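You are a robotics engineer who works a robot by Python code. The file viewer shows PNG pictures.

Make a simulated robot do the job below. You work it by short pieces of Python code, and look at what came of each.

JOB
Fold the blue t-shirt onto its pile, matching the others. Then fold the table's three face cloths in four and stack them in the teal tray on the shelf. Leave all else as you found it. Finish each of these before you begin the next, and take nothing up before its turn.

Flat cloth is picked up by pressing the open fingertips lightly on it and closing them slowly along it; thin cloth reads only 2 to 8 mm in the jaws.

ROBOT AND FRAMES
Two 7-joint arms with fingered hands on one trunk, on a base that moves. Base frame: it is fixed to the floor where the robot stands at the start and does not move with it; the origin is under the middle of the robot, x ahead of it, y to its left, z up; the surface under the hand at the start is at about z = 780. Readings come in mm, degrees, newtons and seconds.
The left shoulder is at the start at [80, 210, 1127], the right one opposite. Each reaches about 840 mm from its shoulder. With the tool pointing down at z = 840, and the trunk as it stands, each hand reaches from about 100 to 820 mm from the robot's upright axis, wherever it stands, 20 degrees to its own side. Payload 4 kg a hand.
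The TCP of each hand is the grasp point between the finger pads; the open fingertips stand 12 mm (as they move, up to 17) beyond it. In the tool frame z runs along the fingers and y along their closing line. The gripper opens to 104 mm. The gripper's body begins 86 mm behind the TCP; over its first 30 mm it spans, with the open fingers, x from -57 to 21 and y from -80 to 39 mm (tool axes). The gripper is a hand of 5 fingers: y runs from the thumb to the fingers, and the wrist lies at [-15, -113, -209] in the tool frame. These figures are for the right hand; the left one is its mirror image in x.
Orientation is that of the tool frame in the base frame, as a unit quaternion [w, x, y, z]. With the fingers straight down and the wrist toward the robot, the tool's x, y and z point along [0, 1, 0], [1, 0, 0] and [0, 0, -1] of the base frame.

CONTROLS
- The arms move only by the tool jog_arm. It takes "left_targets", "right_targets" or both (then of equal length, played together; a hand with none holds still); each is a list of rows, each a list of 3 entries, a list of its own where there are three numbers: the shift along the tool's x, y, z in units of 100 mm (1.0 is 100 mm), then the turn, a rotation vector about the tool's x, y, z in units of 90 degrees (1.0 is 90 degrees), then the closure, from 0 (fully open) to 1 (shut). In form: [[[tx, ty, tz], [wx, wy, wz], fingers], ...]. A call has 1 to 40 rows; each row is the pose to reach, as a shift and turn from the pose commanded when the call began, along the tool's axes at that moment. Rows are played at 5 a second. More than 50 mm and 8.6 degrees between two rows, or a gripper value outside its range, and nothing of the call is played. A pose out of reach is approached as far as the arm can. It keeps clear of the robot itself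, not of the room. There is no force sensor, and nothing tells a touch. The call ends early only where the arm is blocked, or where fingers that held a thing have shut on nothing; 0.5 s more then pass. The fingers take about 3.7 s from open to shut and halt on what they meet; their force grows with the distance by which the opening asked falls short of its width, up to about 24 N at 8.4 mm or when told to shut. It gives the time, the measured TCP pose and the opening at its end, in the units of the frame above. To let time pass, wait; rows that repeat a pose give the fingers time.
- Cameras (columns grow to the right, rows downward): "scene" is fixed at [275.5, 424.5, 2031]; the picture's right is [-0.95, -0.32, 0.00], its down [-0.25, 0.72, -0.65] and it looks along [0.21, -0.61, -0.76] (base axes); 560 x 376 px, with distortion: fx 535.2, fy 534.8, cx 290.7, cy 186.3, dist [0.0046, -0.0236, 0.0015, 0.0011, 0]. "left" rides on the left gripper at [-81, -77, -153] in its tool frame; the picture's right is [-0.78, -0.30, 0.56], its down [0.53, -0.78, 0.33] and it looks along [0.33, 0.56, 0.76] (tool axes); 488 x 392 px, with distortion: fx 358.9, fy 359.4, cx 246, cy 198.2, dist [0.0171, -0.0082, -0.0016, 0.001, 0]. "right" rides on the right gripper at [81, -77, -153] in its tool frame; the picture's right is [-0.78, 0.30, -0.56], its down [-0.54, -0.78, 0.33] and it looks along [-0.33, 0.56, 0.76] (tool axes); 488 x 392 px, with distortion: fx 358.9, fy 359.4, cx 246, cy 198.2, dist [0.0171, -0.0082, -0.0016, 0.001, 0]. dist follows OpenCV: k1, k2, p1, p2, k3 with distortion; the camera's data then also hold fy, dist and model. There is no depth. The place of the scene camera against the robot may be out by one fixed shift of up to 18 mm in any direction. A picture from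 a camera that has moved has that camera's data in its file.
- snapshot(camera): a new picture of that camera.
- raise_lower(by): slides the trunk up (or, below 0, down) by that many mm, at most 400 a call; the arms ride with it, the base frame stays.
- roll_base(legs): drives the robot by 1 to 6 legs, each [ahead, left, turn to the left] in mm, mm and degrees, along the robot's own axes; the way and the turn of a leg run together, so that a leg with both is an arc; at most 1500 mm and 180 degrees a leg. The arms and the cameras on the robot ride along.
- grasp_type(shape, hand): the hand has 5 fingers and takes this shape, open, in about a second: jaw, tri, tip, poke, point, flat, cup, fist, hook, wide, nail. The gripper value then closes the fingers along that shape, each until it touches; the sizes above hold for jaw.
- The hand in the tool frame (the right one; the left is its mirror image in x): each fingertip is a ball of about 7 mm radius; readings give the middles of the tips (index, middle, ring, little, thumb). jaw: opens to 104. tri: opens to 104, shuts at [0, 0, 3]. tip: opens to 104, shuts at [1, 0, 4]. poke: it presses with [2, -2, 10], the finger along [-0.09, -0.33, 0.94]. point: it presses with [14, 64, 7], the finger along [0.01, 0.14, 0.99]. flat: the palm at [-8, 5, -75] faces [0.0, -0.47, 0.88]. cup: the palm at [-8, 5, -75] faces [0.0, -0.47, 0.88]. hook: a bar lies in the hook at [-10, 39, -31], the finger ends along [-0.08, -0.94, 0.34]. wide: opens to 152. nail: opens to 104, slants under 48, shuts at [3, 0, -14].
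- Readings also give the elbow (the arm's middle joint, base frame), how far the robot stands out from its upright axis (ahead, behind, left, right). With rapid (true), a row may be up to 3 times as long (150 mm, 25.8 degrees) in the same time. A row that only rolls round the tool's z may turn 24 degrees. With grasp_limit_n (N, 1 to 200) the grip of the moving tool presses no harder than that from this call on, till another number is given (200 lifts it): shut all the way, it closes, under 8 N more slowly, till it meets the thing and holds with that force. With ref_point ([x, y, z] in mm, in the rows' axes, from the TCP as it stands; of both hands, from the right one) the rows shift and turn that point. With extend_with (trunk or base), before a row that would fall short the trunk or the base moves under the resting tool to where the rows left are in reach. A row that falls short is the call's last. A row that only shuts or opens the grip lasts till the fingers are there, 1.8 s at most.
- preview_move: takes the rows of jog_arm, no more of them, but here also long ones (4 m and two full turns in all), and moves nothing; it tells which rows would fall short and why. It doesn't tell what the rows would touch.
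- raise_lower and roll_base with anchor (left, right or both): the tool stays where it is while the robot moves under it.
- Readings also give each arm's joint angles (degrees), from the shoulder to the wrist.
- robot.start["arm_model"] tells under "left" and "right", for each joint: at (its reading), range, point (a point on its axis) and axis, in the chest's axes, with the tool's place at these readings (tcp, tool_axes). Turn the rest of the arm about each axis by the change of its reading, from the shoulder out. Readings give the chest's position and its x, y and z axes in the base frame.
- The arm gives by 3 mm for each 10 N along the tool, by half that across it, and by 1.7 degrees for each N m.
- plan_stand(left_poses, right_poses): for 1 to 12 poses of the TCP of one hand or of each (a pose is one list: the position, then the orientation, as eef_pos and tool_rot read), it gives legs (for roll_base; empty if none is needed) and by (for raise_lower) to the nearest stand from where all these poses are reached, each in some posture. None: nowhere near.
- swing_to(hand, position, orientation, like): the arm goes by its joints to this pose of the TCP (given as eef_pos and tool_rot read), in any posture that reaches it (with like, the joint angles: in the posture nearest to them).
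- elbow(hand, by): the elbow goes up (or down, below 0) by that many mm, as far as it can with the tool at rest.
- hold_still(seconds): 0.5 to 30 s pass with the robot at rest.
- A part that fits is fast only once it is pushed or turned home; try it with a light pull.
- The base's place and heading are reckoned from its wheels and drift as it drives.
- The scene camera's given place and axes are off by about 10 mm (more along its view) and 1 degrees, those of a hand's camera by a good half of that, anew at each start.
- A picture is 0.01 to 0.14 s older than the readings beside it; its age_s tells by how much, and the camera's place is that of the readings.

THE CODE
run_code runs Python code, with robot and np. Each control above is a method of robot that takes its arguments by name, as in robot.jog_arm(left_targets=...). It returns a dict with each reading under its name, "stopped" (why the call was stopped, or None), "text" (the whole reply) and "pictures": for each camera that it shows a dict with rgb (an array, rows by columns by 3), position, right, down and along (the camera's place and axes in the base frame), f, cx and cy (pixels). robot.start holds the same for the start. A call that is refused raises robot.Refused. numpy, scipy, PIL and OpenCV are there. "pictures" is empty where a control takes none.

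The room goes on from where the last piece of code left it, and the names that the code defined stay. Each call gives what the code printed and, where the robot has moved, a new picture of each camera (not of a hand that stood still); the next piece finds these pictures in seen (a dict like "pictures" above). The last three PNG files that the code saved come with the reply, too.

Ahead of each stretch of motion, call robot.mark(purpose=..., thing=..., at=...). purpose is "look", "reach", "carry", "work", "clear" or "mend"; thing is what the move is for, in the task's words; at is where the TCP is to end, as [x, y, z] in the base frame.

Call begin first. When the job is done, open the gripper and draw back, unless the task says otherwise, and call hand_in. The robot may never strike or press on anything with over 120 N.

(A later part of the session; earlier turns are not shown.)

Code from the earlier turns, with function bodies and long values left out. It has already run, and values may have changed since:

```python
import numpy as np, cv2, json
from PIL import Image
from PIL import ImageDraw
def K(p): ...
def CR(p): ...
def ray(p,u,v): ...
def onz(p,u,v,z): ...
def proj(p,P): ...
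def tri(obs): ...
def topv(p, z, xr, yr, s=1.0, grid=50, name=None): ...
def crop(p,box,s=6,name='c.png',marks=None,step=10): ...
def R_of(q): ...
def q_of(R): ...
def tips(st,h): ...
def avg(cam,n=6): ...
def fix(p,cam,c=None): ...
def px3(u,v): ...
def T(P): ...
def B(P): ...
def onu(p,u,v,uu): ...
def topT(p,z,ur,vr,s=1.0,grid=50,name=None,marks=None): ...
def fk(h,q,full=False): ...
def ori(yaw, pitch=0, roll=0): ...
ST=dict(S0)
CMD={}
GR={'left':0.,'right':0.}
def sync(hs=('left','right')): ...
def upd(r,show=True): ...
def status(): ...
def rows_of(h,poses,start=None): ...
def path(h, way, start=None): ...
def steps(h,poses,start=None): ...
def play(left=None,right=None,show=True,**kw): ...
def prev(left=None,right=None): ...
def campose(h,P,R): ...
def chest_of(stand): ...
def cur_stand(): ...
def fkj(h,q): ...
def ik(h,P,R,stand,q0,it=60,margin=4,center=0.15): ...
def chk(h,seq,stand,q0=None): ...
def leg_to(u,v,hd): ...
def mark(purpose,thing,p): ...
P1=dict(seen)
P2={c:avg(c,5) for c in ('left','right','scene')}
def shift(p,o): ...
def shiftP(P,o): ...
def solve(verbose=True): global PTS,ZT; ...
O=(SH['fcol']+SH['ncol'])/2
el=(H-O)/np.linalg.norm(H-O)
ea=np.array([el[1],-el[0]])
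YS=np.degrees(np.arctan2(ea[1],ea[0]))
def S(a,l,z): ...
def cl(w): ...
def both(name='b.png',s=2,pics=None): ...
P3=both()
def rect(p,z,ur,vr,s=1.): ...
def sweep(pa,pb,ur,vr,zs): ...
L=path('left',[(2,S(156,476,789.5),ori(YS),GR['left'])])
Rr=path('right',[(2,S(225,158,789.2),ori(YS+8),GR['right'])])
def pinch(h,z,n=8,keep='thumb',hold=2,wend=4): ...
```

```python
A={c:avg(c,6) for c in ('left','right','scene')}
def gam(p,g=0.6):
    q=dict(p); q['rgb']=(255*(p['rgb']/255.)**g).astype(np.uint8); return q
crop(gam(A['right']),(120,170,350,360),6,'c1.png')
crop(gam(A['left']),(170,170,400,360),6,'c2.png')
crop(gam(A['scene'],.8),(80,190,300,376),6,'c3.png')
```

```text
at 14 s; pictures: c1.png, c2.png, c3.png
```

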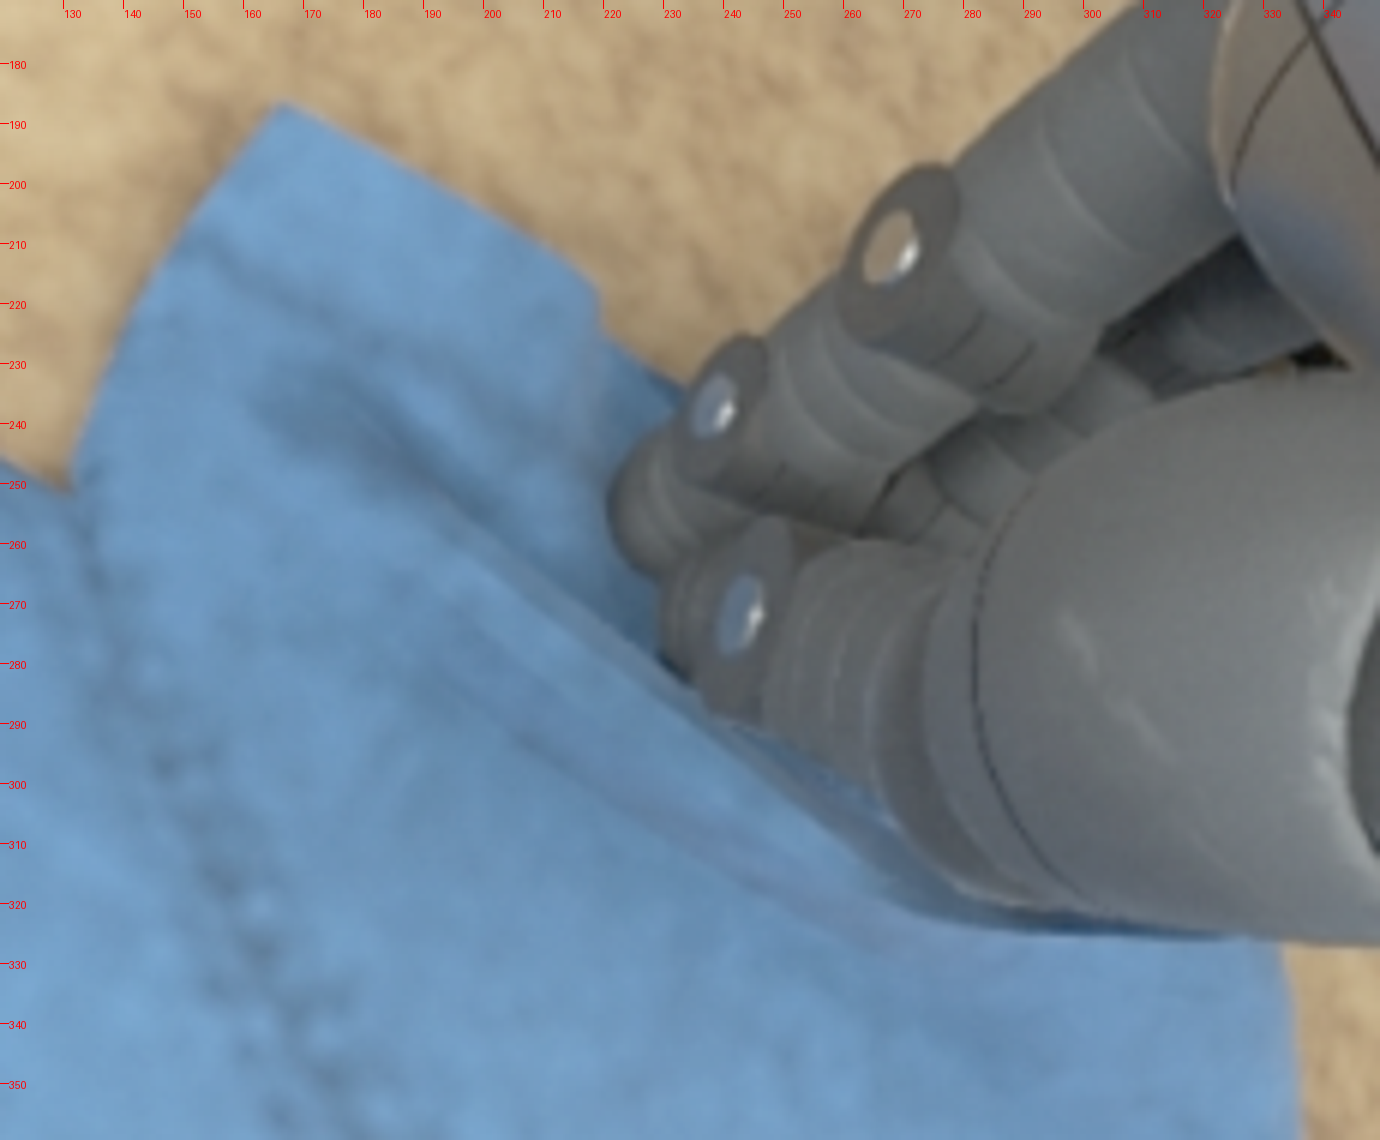

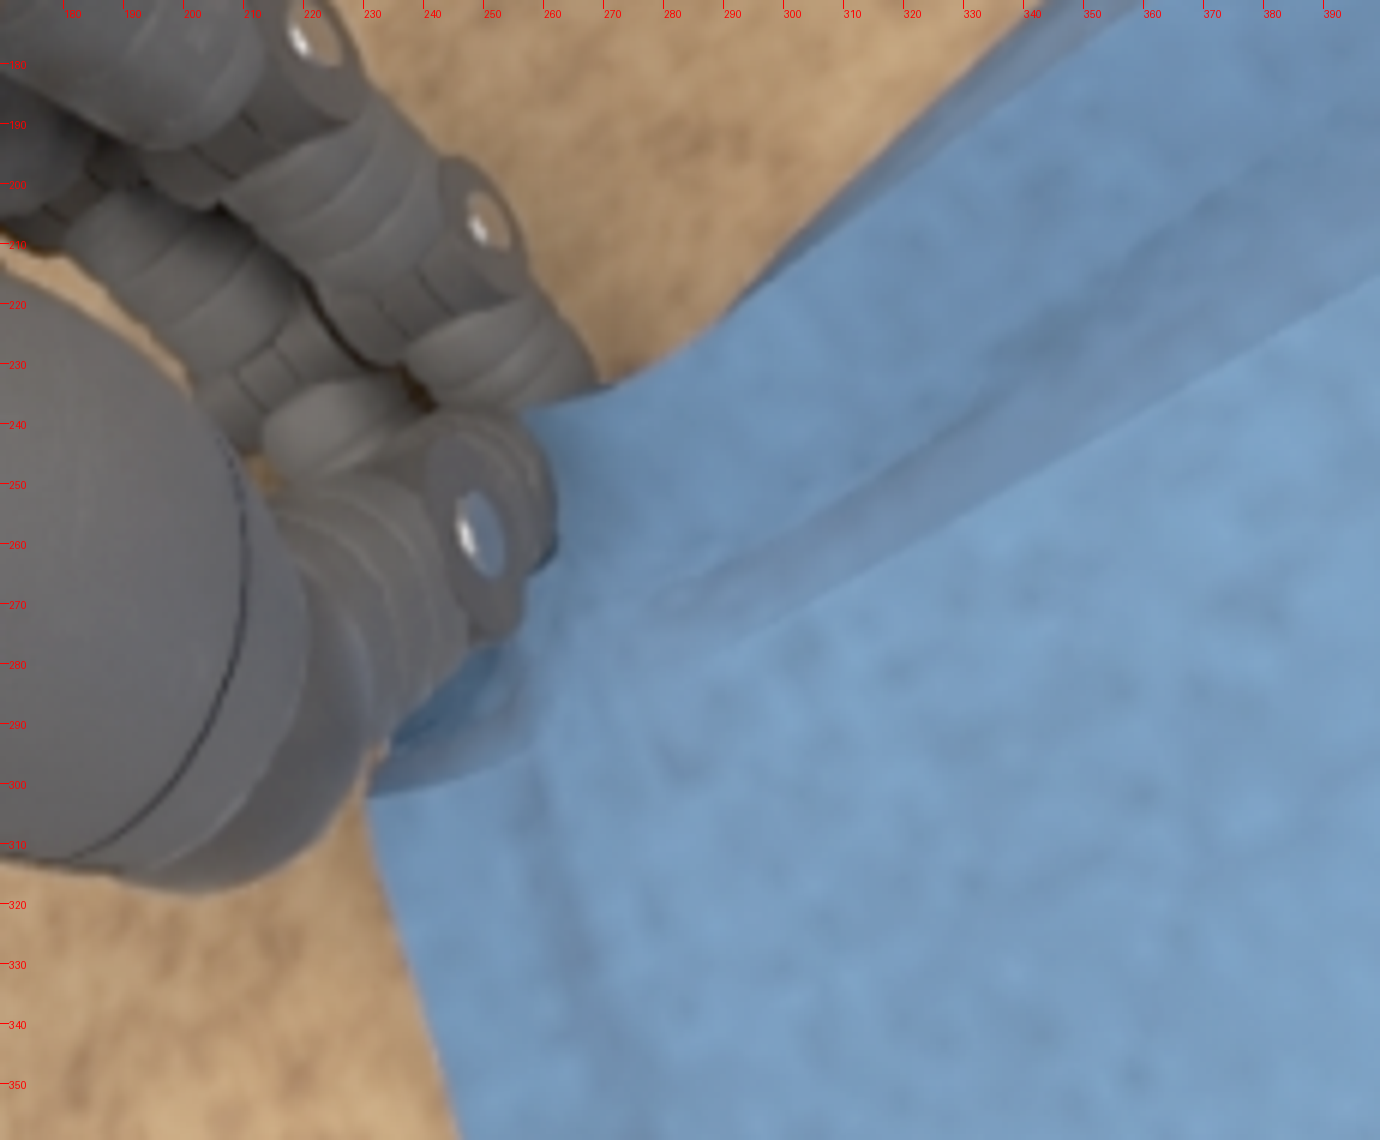

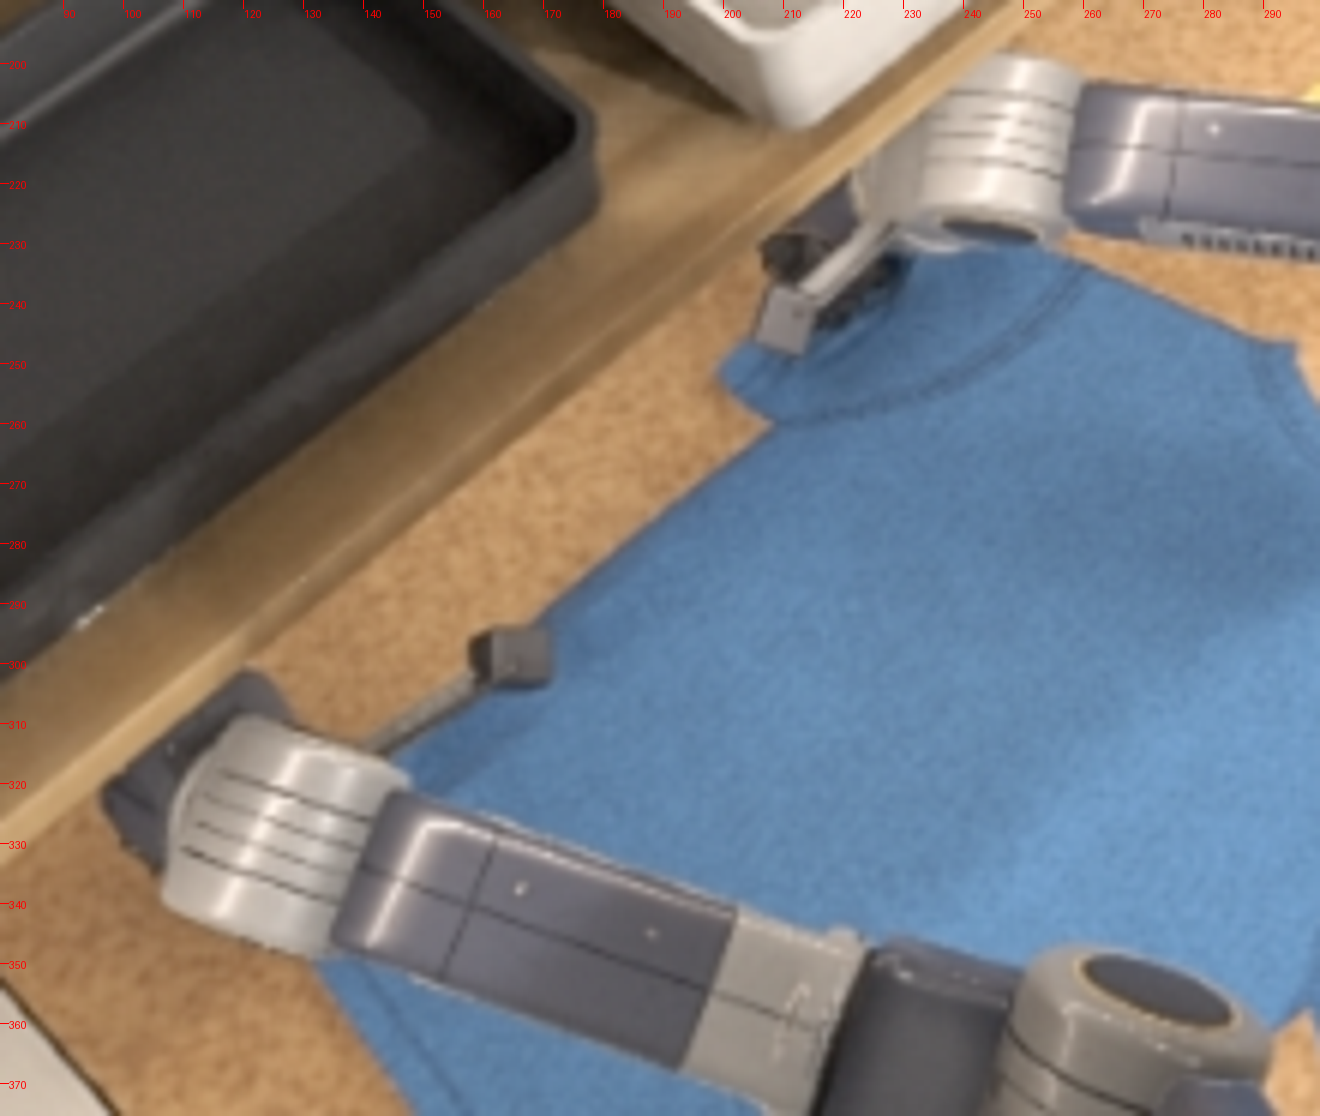

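```python
mark('mend','blue t-shirt, far sleeve',S(205,158,791))
Rr=path('right',[(3,S(207,158,810),ori(YS+8,1),cl(14)),(7,S(205,158,810),ori(YS+8,2),cl(56)),(3,S(205,158,790.5),ori(YS+8,2),cl(56))])
r=play(right=Rr); print(ST['right_fingertips'])
A=avg('right',3); crop(gam(A),(100,150,350,392),5,'c1.png')
```

```text
t 16.7 stopped None base [127. 117.] 0.3 chest z 1128.2
  left [789.5 355.5 792.9] err [-0.7  0.3  2.1] 0.3 w 3.0 tip z [781.9 782.  786.3 797.  786.2] elbow [418. 246. 935.]
  right [815.8  32.7 793.6] err [-0.2  0.8  3.1] 0.1 w 55.4 tip z [783.5 784.8 787.9 799.6 782.2] elbow [ 457. -171.  986.]
[[6.4, 35.8, 4.3], [-11.7, 35.1, 3.0], [-26.6, 35.8, -0.1], [-43.3, 37.7, -11.7], [-0.6, -36.2, 3.2]]
at 17 s; pictures: scene, right, c1.png
```

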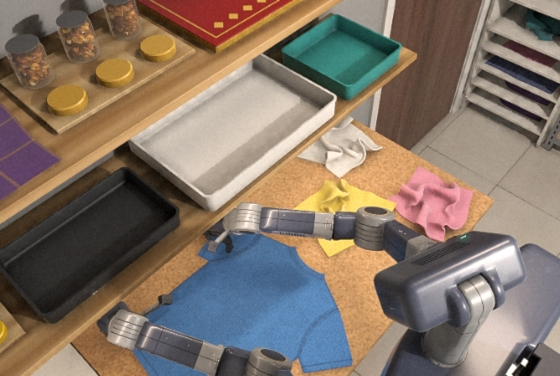

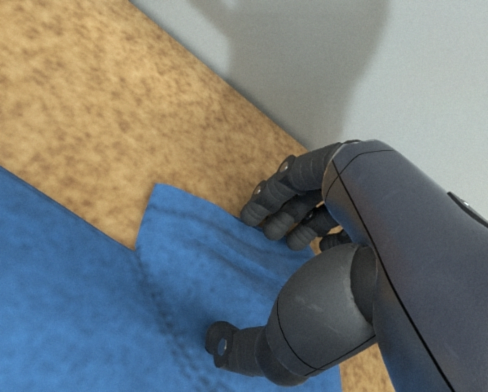

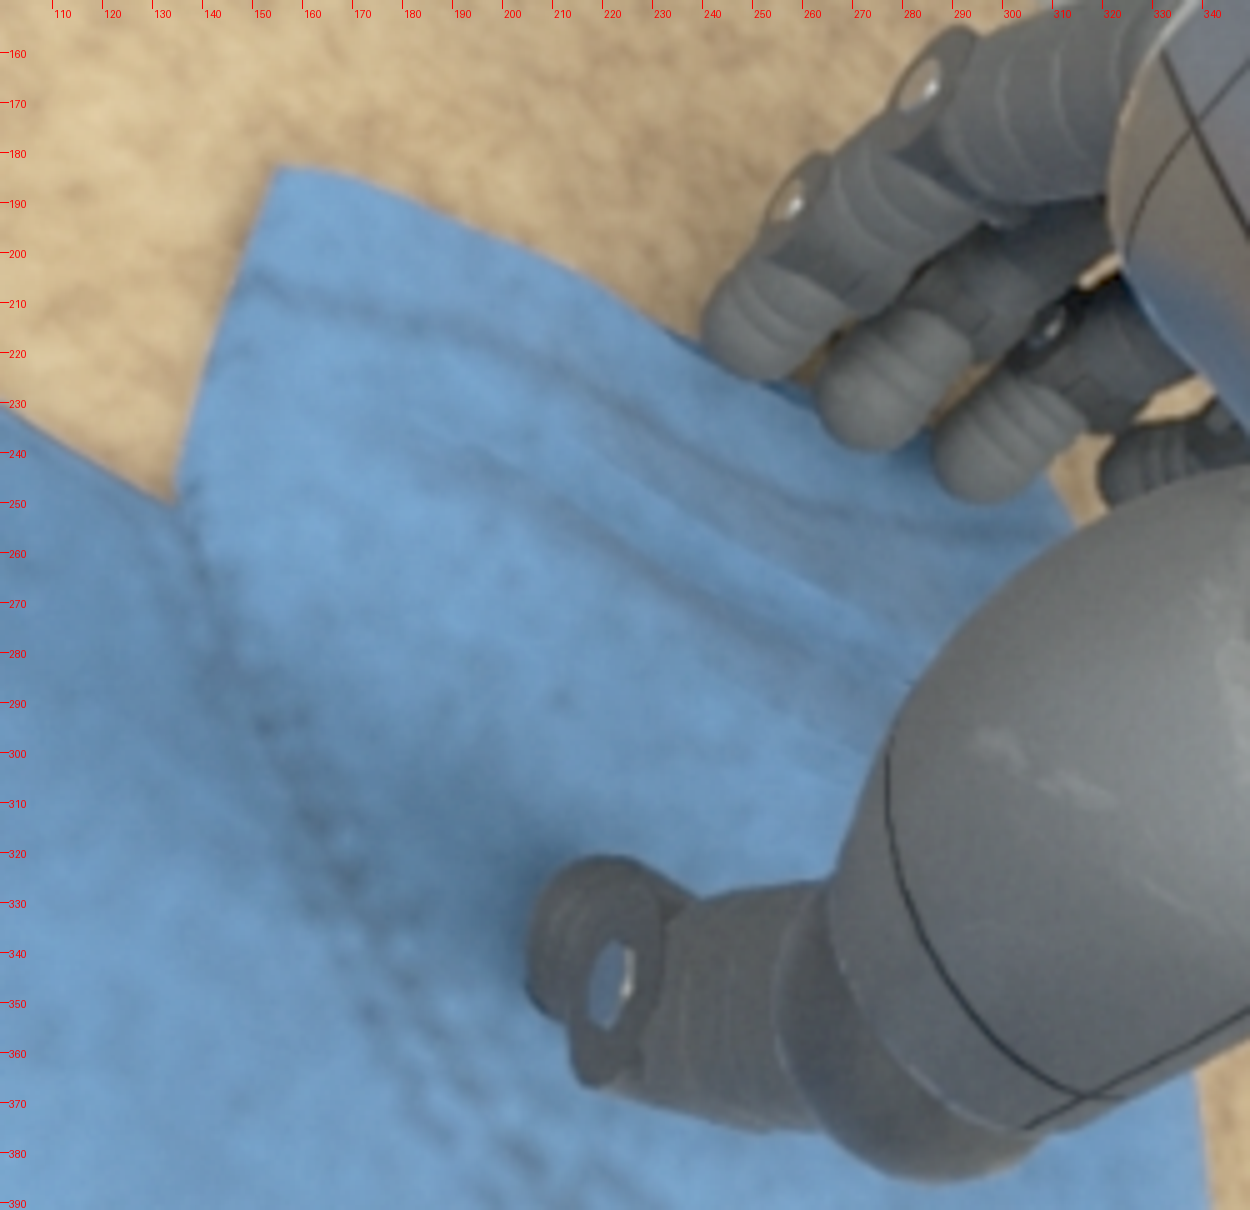

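```python
Rr=[(B(S(205-(56-w)/2,158,790.5)),ori(YS+8,1.0),cl(w)) for w in np.linspace(51,16,8)]
r=play(right=Rr); print(ST['right_fingertips'])
A=avg('right',3); crop(gam(A),(100,150,350,392),5,'c1.png')
```

```text
t 18.7 stopped None base [127. 117.] 0.3 chest z 1128.0
  left [789.6 355.5 792.8] err [-0.5  0.4  2. ] 0.3 w 3.0 tip z [781.8 781.9 786.2 796.9 786.1] elbow [418. 246. 935.]
  right [794.9  35.2 792. ] err [-1.2  1.   1.5] 0.2 w 14.7 tip z [782.3 782.3 784.1 797.2 785.1] elbow [ 449. -180.  976.]
[[5.6, 11.6, 3.0], [-10.7, 15.4, 3.0], [-27.0, 11.7, 1.2], [-44.0, 14.3, -11.9], [0.6, -2.3, -0.1]]
at 19 s; pictures: scene, right, c1.png
```

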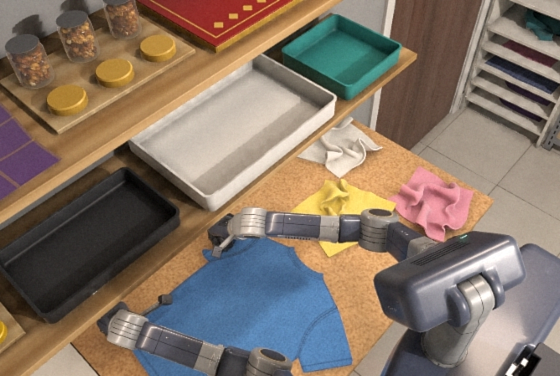

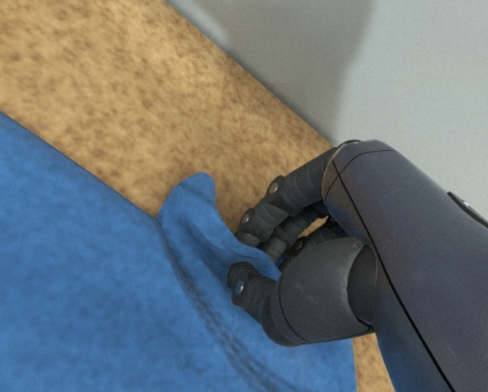

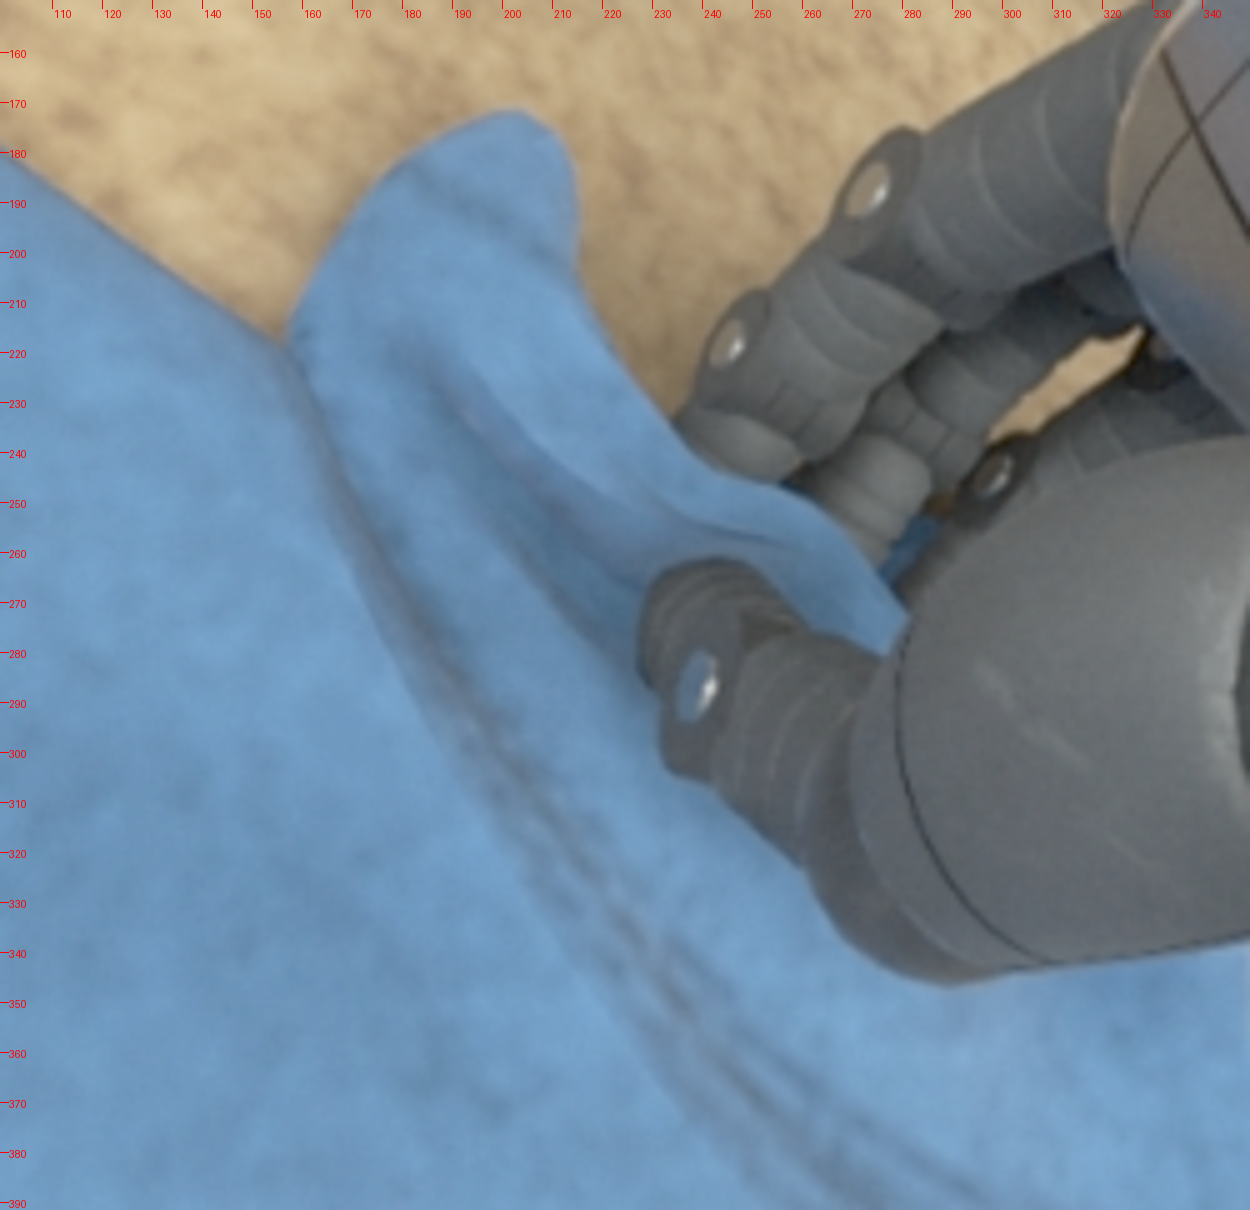

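```python
mark('work','blue t-shirt, fold the far side in',S(-5,158,808))
Rr=[(B(S(184,158,790.5)),ori(YS+8,1.0),cl(8)),(B(S(183,158,790.5)),ori(YS+8,1.0),1.0)]; Rr+=[Rr[-1]]*2
r=play(right=Rr); print(ST['right_fingertips'])
L=path('left',[(5,S(128,476,815),ori(YS,14),1)])
Rr=path('right',[(5,S(172,158,850),ori(YS+5,14),1)])
r=play(L,Rr); print(ST['left_fingertips'],ST['right_fingertips'])
P5=both()
```

```text
t 20.0 stopped None base [127. 117.] 0.3 chest z 1128.1
  left [789.7 355.5 792.8] err [-0.5  0.3  2. ] 0.3 w 3.0 tip z [781.8 781.9 786.2 796.9 786.1] elbow [418. 246. 935.]
  right [793.6  35.4 792.1] err [-0.6  0.9  1.6] 0.3 w 8.7 tip z [782.4 783.8 783.9 797.1 784.9] elbow [ 448. -180.  976.]
[[5.6, 11.6, 3.0], [-9.2, 11.1, 1.5], [-27.5, 8.1, 1.4], [-43.2, 10.5, -11.8], [1.3, -2.4, 0.1]]
t 21.5 stopped None base [127. 118.] 0.3 chest z 1127.5
  left [775.8 357.  815.7] err [-0.9  0.3  0.7] 0.1 w 0.0 tip z [806.4 806.5 809.7 820.8 809.6] elbow [377. 232. 902.]
  right [782.5  36.7 850.9] err [-0.7  1.   0.9] 0.3 w 7.2 tip z [842.5 844.3 844.5 857.3 843.2] elbow [ 435. -204.  970.]
[[-10.9, 7.0, 4.1], [11.0, 6.1, 3.8], [27.3, 2.4, -0.4], [43.6, 4.4, -11.4], [-1.7, 1.0, -0.7]] [[7.3, 11.8, 4.3], [-10.5, 10.3, 2.1], [-27.5, 8.1, 1.4], [-42.7, 8.8, -11.5], [1.3, -2.4, 0.1]]
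at 22 s; pictures: scene, right, left, b.png
```

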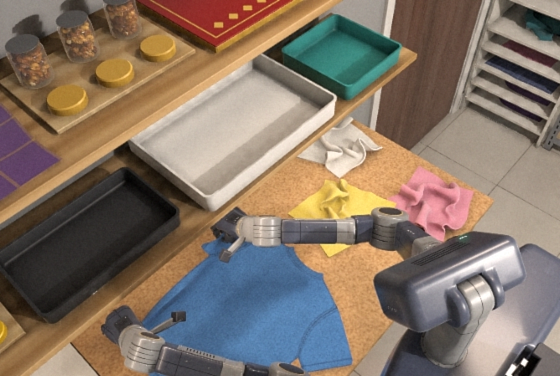

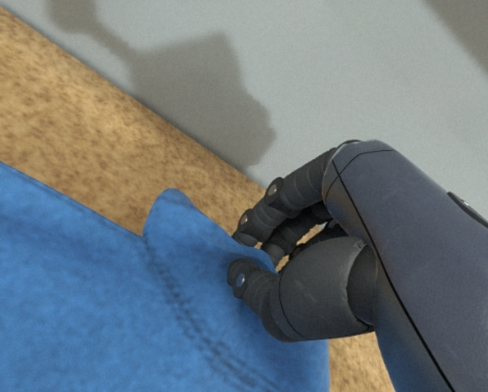

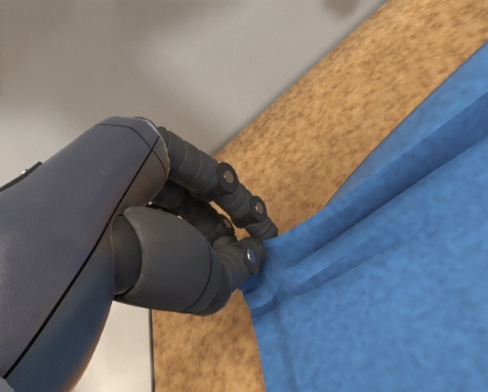

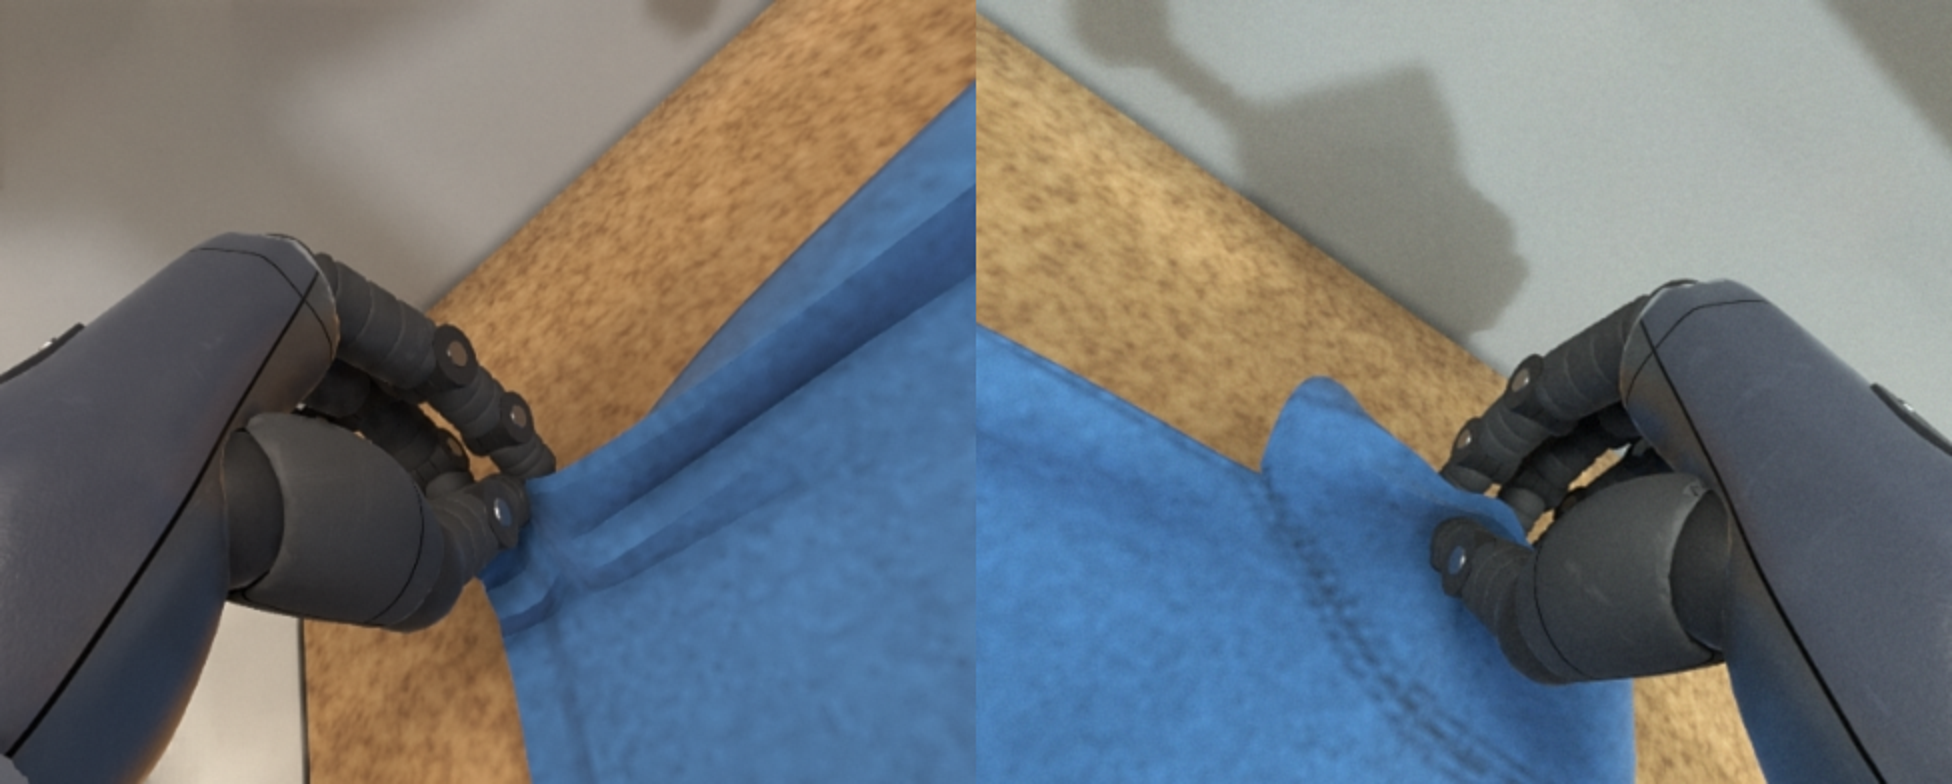

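```python
L=path('left',[(4,S(104,477,846),ori(YS,28),1)])
Rr=path('right',[(4,S(112,157,884),ori(YS+2,28),1)])
r=play(L,Rr); print(ST['left_fingertips'],ST['right_fingertips'])
P6=both()
A=avg('scene',3);crop(gam(A,.8),(80,190,370,376),5,'c3.png')
```

```text
t 23.0 stopped None base [127. 117.] 0.3 chest z 1128.1
  left [752.2 361.7 846.6] err [-0.9  1.1  0.6] 0.4 w 0.0 tip z [839.2 839.6 840.1 851.6 840.7] elbow [328. 237. 870.]
  right [721.9  42.6 884.7] err [-1.7  0.8  0.7] 0.1 w 7.0 tip z [879.4 880.7 879.6 892.1 876.4] elbow [ 399. -219.  936.]
[[-10.9, 7.0, 4.1], [11.5, 4.0, 2.1], [27.7, 1.1, 0.0], [43.1, 3.2, -11.9], [-1.7, 1.0, -0.7]] [[7.3, 11.8, 4.3], [-10.5, 10.3, 2.1], [-26.6, 7.1, 1.7], [-42.7, 8.8, -11.5], [1.9, -2.3, 0.3]]
at 23 s; pictures: scene, right, left, b.png, c3.png
```

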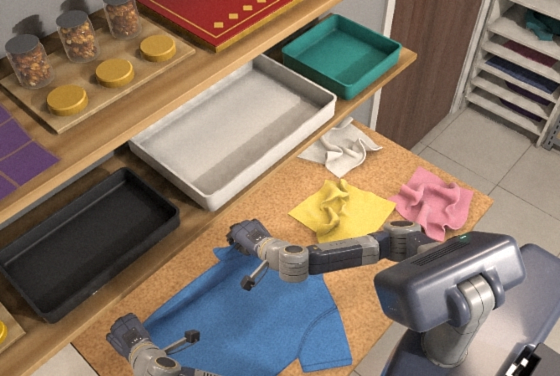

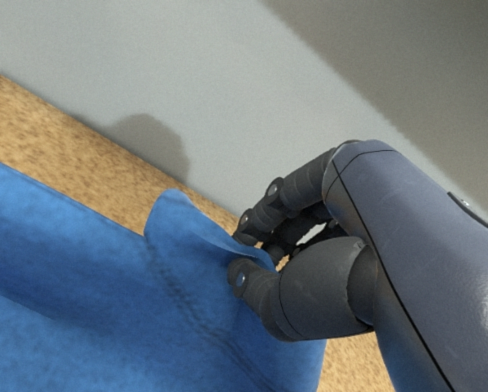

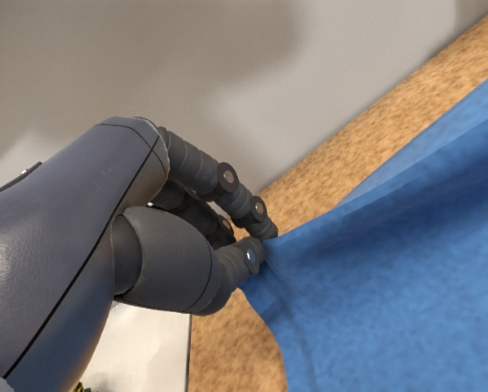

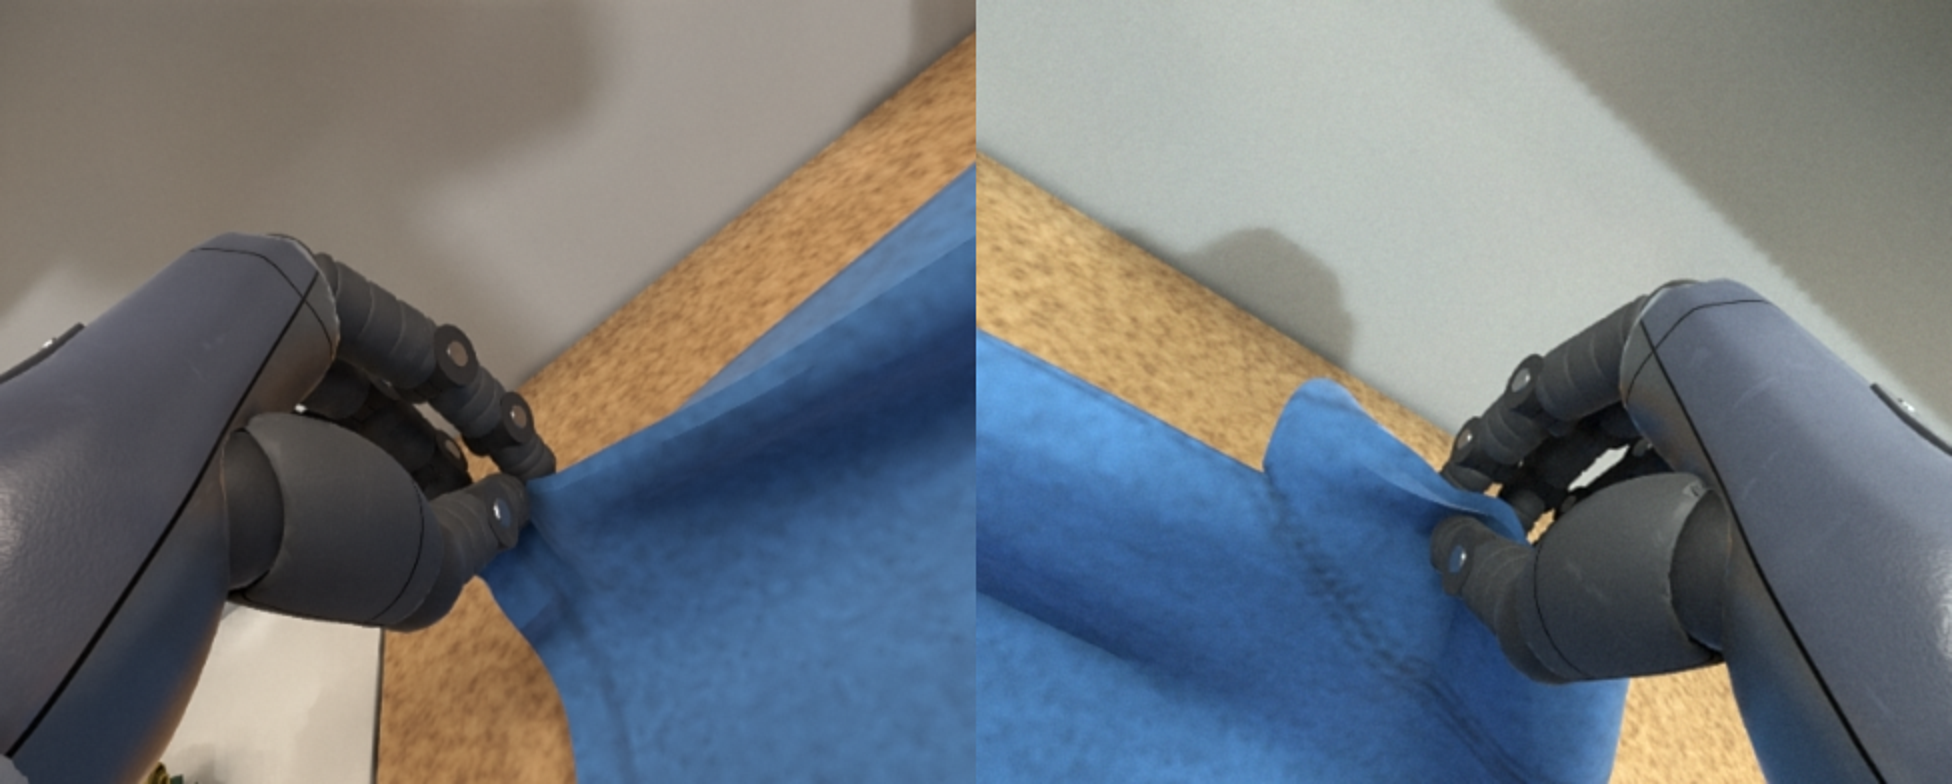

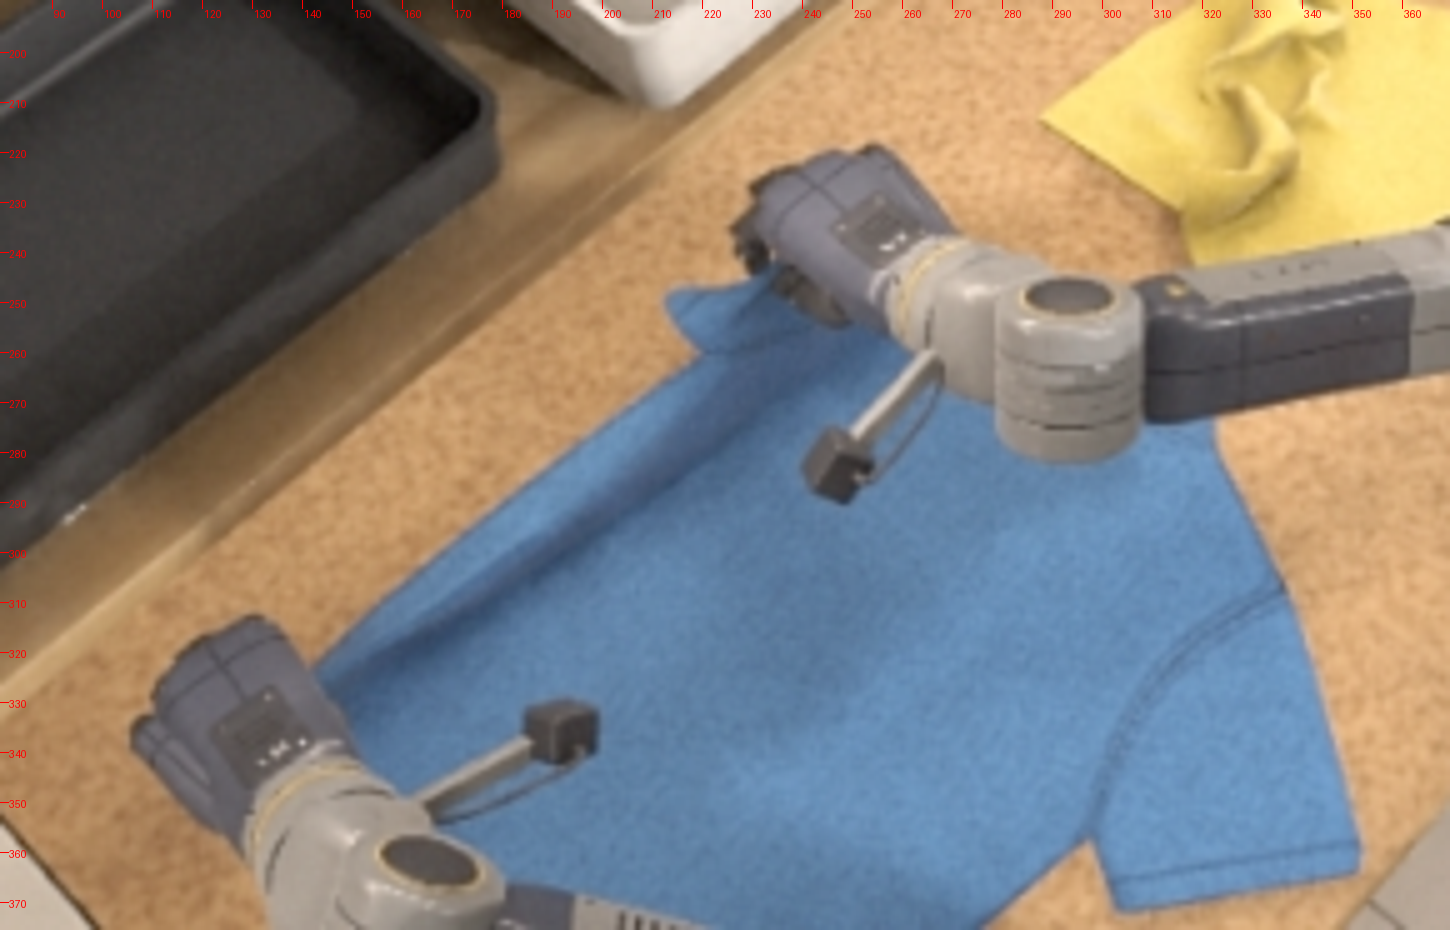

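```python
L=path('left',[(3,S(74,479,842),ori(YS,32),1),(3,S(46,480,820),ori(YS,33),1)])
Rr=path('right',[(3,S(60,156,872),ori(YS,36),1),(3,S(18,155,830),ori(YS,42),1)])
chk('left',[(T(p),R) for p,R,g in L[1::2]],cur_stand()); chk('right',[(T(p),R) for p,R,g in Rr[1::2]],cur_stand())
r=play(L,Rr); print(ST['left_fingertips'],ST['right_fingertips'])
P7=both()
def topS(p,z=784,ar=(-300,300),lr=(-60,560),s=2.,name='t1.png',grid=50):
    As=np.arange(ar[1],ar[0],-1/s); Ls=np.arange(lr[1],lr[0],-1/s); X,Y=np.meshgrid(As,Ls,indexing='ij')
    uvz=O+X.reshape(-1,1)*ea+Y.reshape(-1,1)*el
    uv=proj(p,B(np.hstack([uvz,np.full((len(uvz),1),z)]))).astype(np.float32)
    I=Image.fromarray(cv2.remap(p['rgb'],uv[:,0].reshape(X.shape),uv[:,1].reshape(X.shape),cv2.INTER_CUBIC)); d=ImageDraw.Draw(I,'RGBA')
    for x in range(int(np.ceil(ar[0]/grid))*grid,ar[1]+1,grid):
        r_=(ar[1]-x)*s; d.line([(0,r_),(I.width,r_)],fill=(255,255,255,60)); d.text((2,r_),str(x),fill=(255,0,0,255))
    for y in range(int(np.ceil(lr[0]/grid))*grid,lr[1]+1,grid):
        c=(lr[1]-y)*s; d.line([(c,0),(c,I.height)],fill=(255,255,255,60)); d.text((c+1,2),str(y),fill=(255,0,0,255))
    I.save(name); return I
def scn(n=4): return fix(avg('scene',n),'scene')
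topS(gam(scn(),.8))
```

```text
left [735. 364. 844.] err 0.0 q [-32.  27.  59.  95.  21. -56. -47.] elbow [303. 245. 857.] wrist [534. 403. 966.]
left [712. 368. 835.] err 0.0 q [-35.  20.  61.  98.  27. -53. -46.] elbow [269. 259. 843.] wrist [507. 407. 951.]
left [696. 370. 820.] err 0.0 q [-38.  13.  62. 100.  32. -49. -46.] elbow [240. 276. 834.] wrist [490. 410. 934.]
right [692.  45. 878.] err 0.0 q [ 31.  43. -84. 103. -22. -77.  70.] elbow [ 368. -213.  907.] wrist [482.  52. 990.]
right [654.  49. 858.] err 0.0 q [ 38.  31. -93. 106. -38. -75.  72.] elbow [ 316. -205.  873.] wrist [436.  59. 953.]
right [630.  51. 830.] err 0.1 q [  50.   23. -107.  105.  -53.  -70.   79.] elbow [ 271. -201.  856.] wrist [405.  62. 910.]
t 25.0 stopped None base [127. 117.] 0.3 chest z 1127.8
  left [695.  371.2 820.5] err [-0.7  0.9  0.5] 0.2 w 0.0 tip z [813.8 814.  814.2 825.4 814.6] elbow [239. 271. 835.]
  right [628.9  51.6 830.8] err [-1.   0.8  0.8] 0.2 w 7.0 tip z [828.5 829.1 827.3 838.6 822. ] elbow [ 329. -227.  889.]
[[-10.9, 7.0, 4.1], [11.5, 4.0, 2.1], [27.7, 1.1, 0.0], [43.1, 3.2, -11.9], [-1.7, 1.0, -0.7]] [[7.3, 11.8, 4.3], [-10.5, 10.3, 2.1], [-26.6, 7.1, 1.7], [-43.0, 8.3, -12.3], [1.9, -2.3, 0.3]]
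at 25 s; pictures: scene, right, left, b.png, t1.png
```

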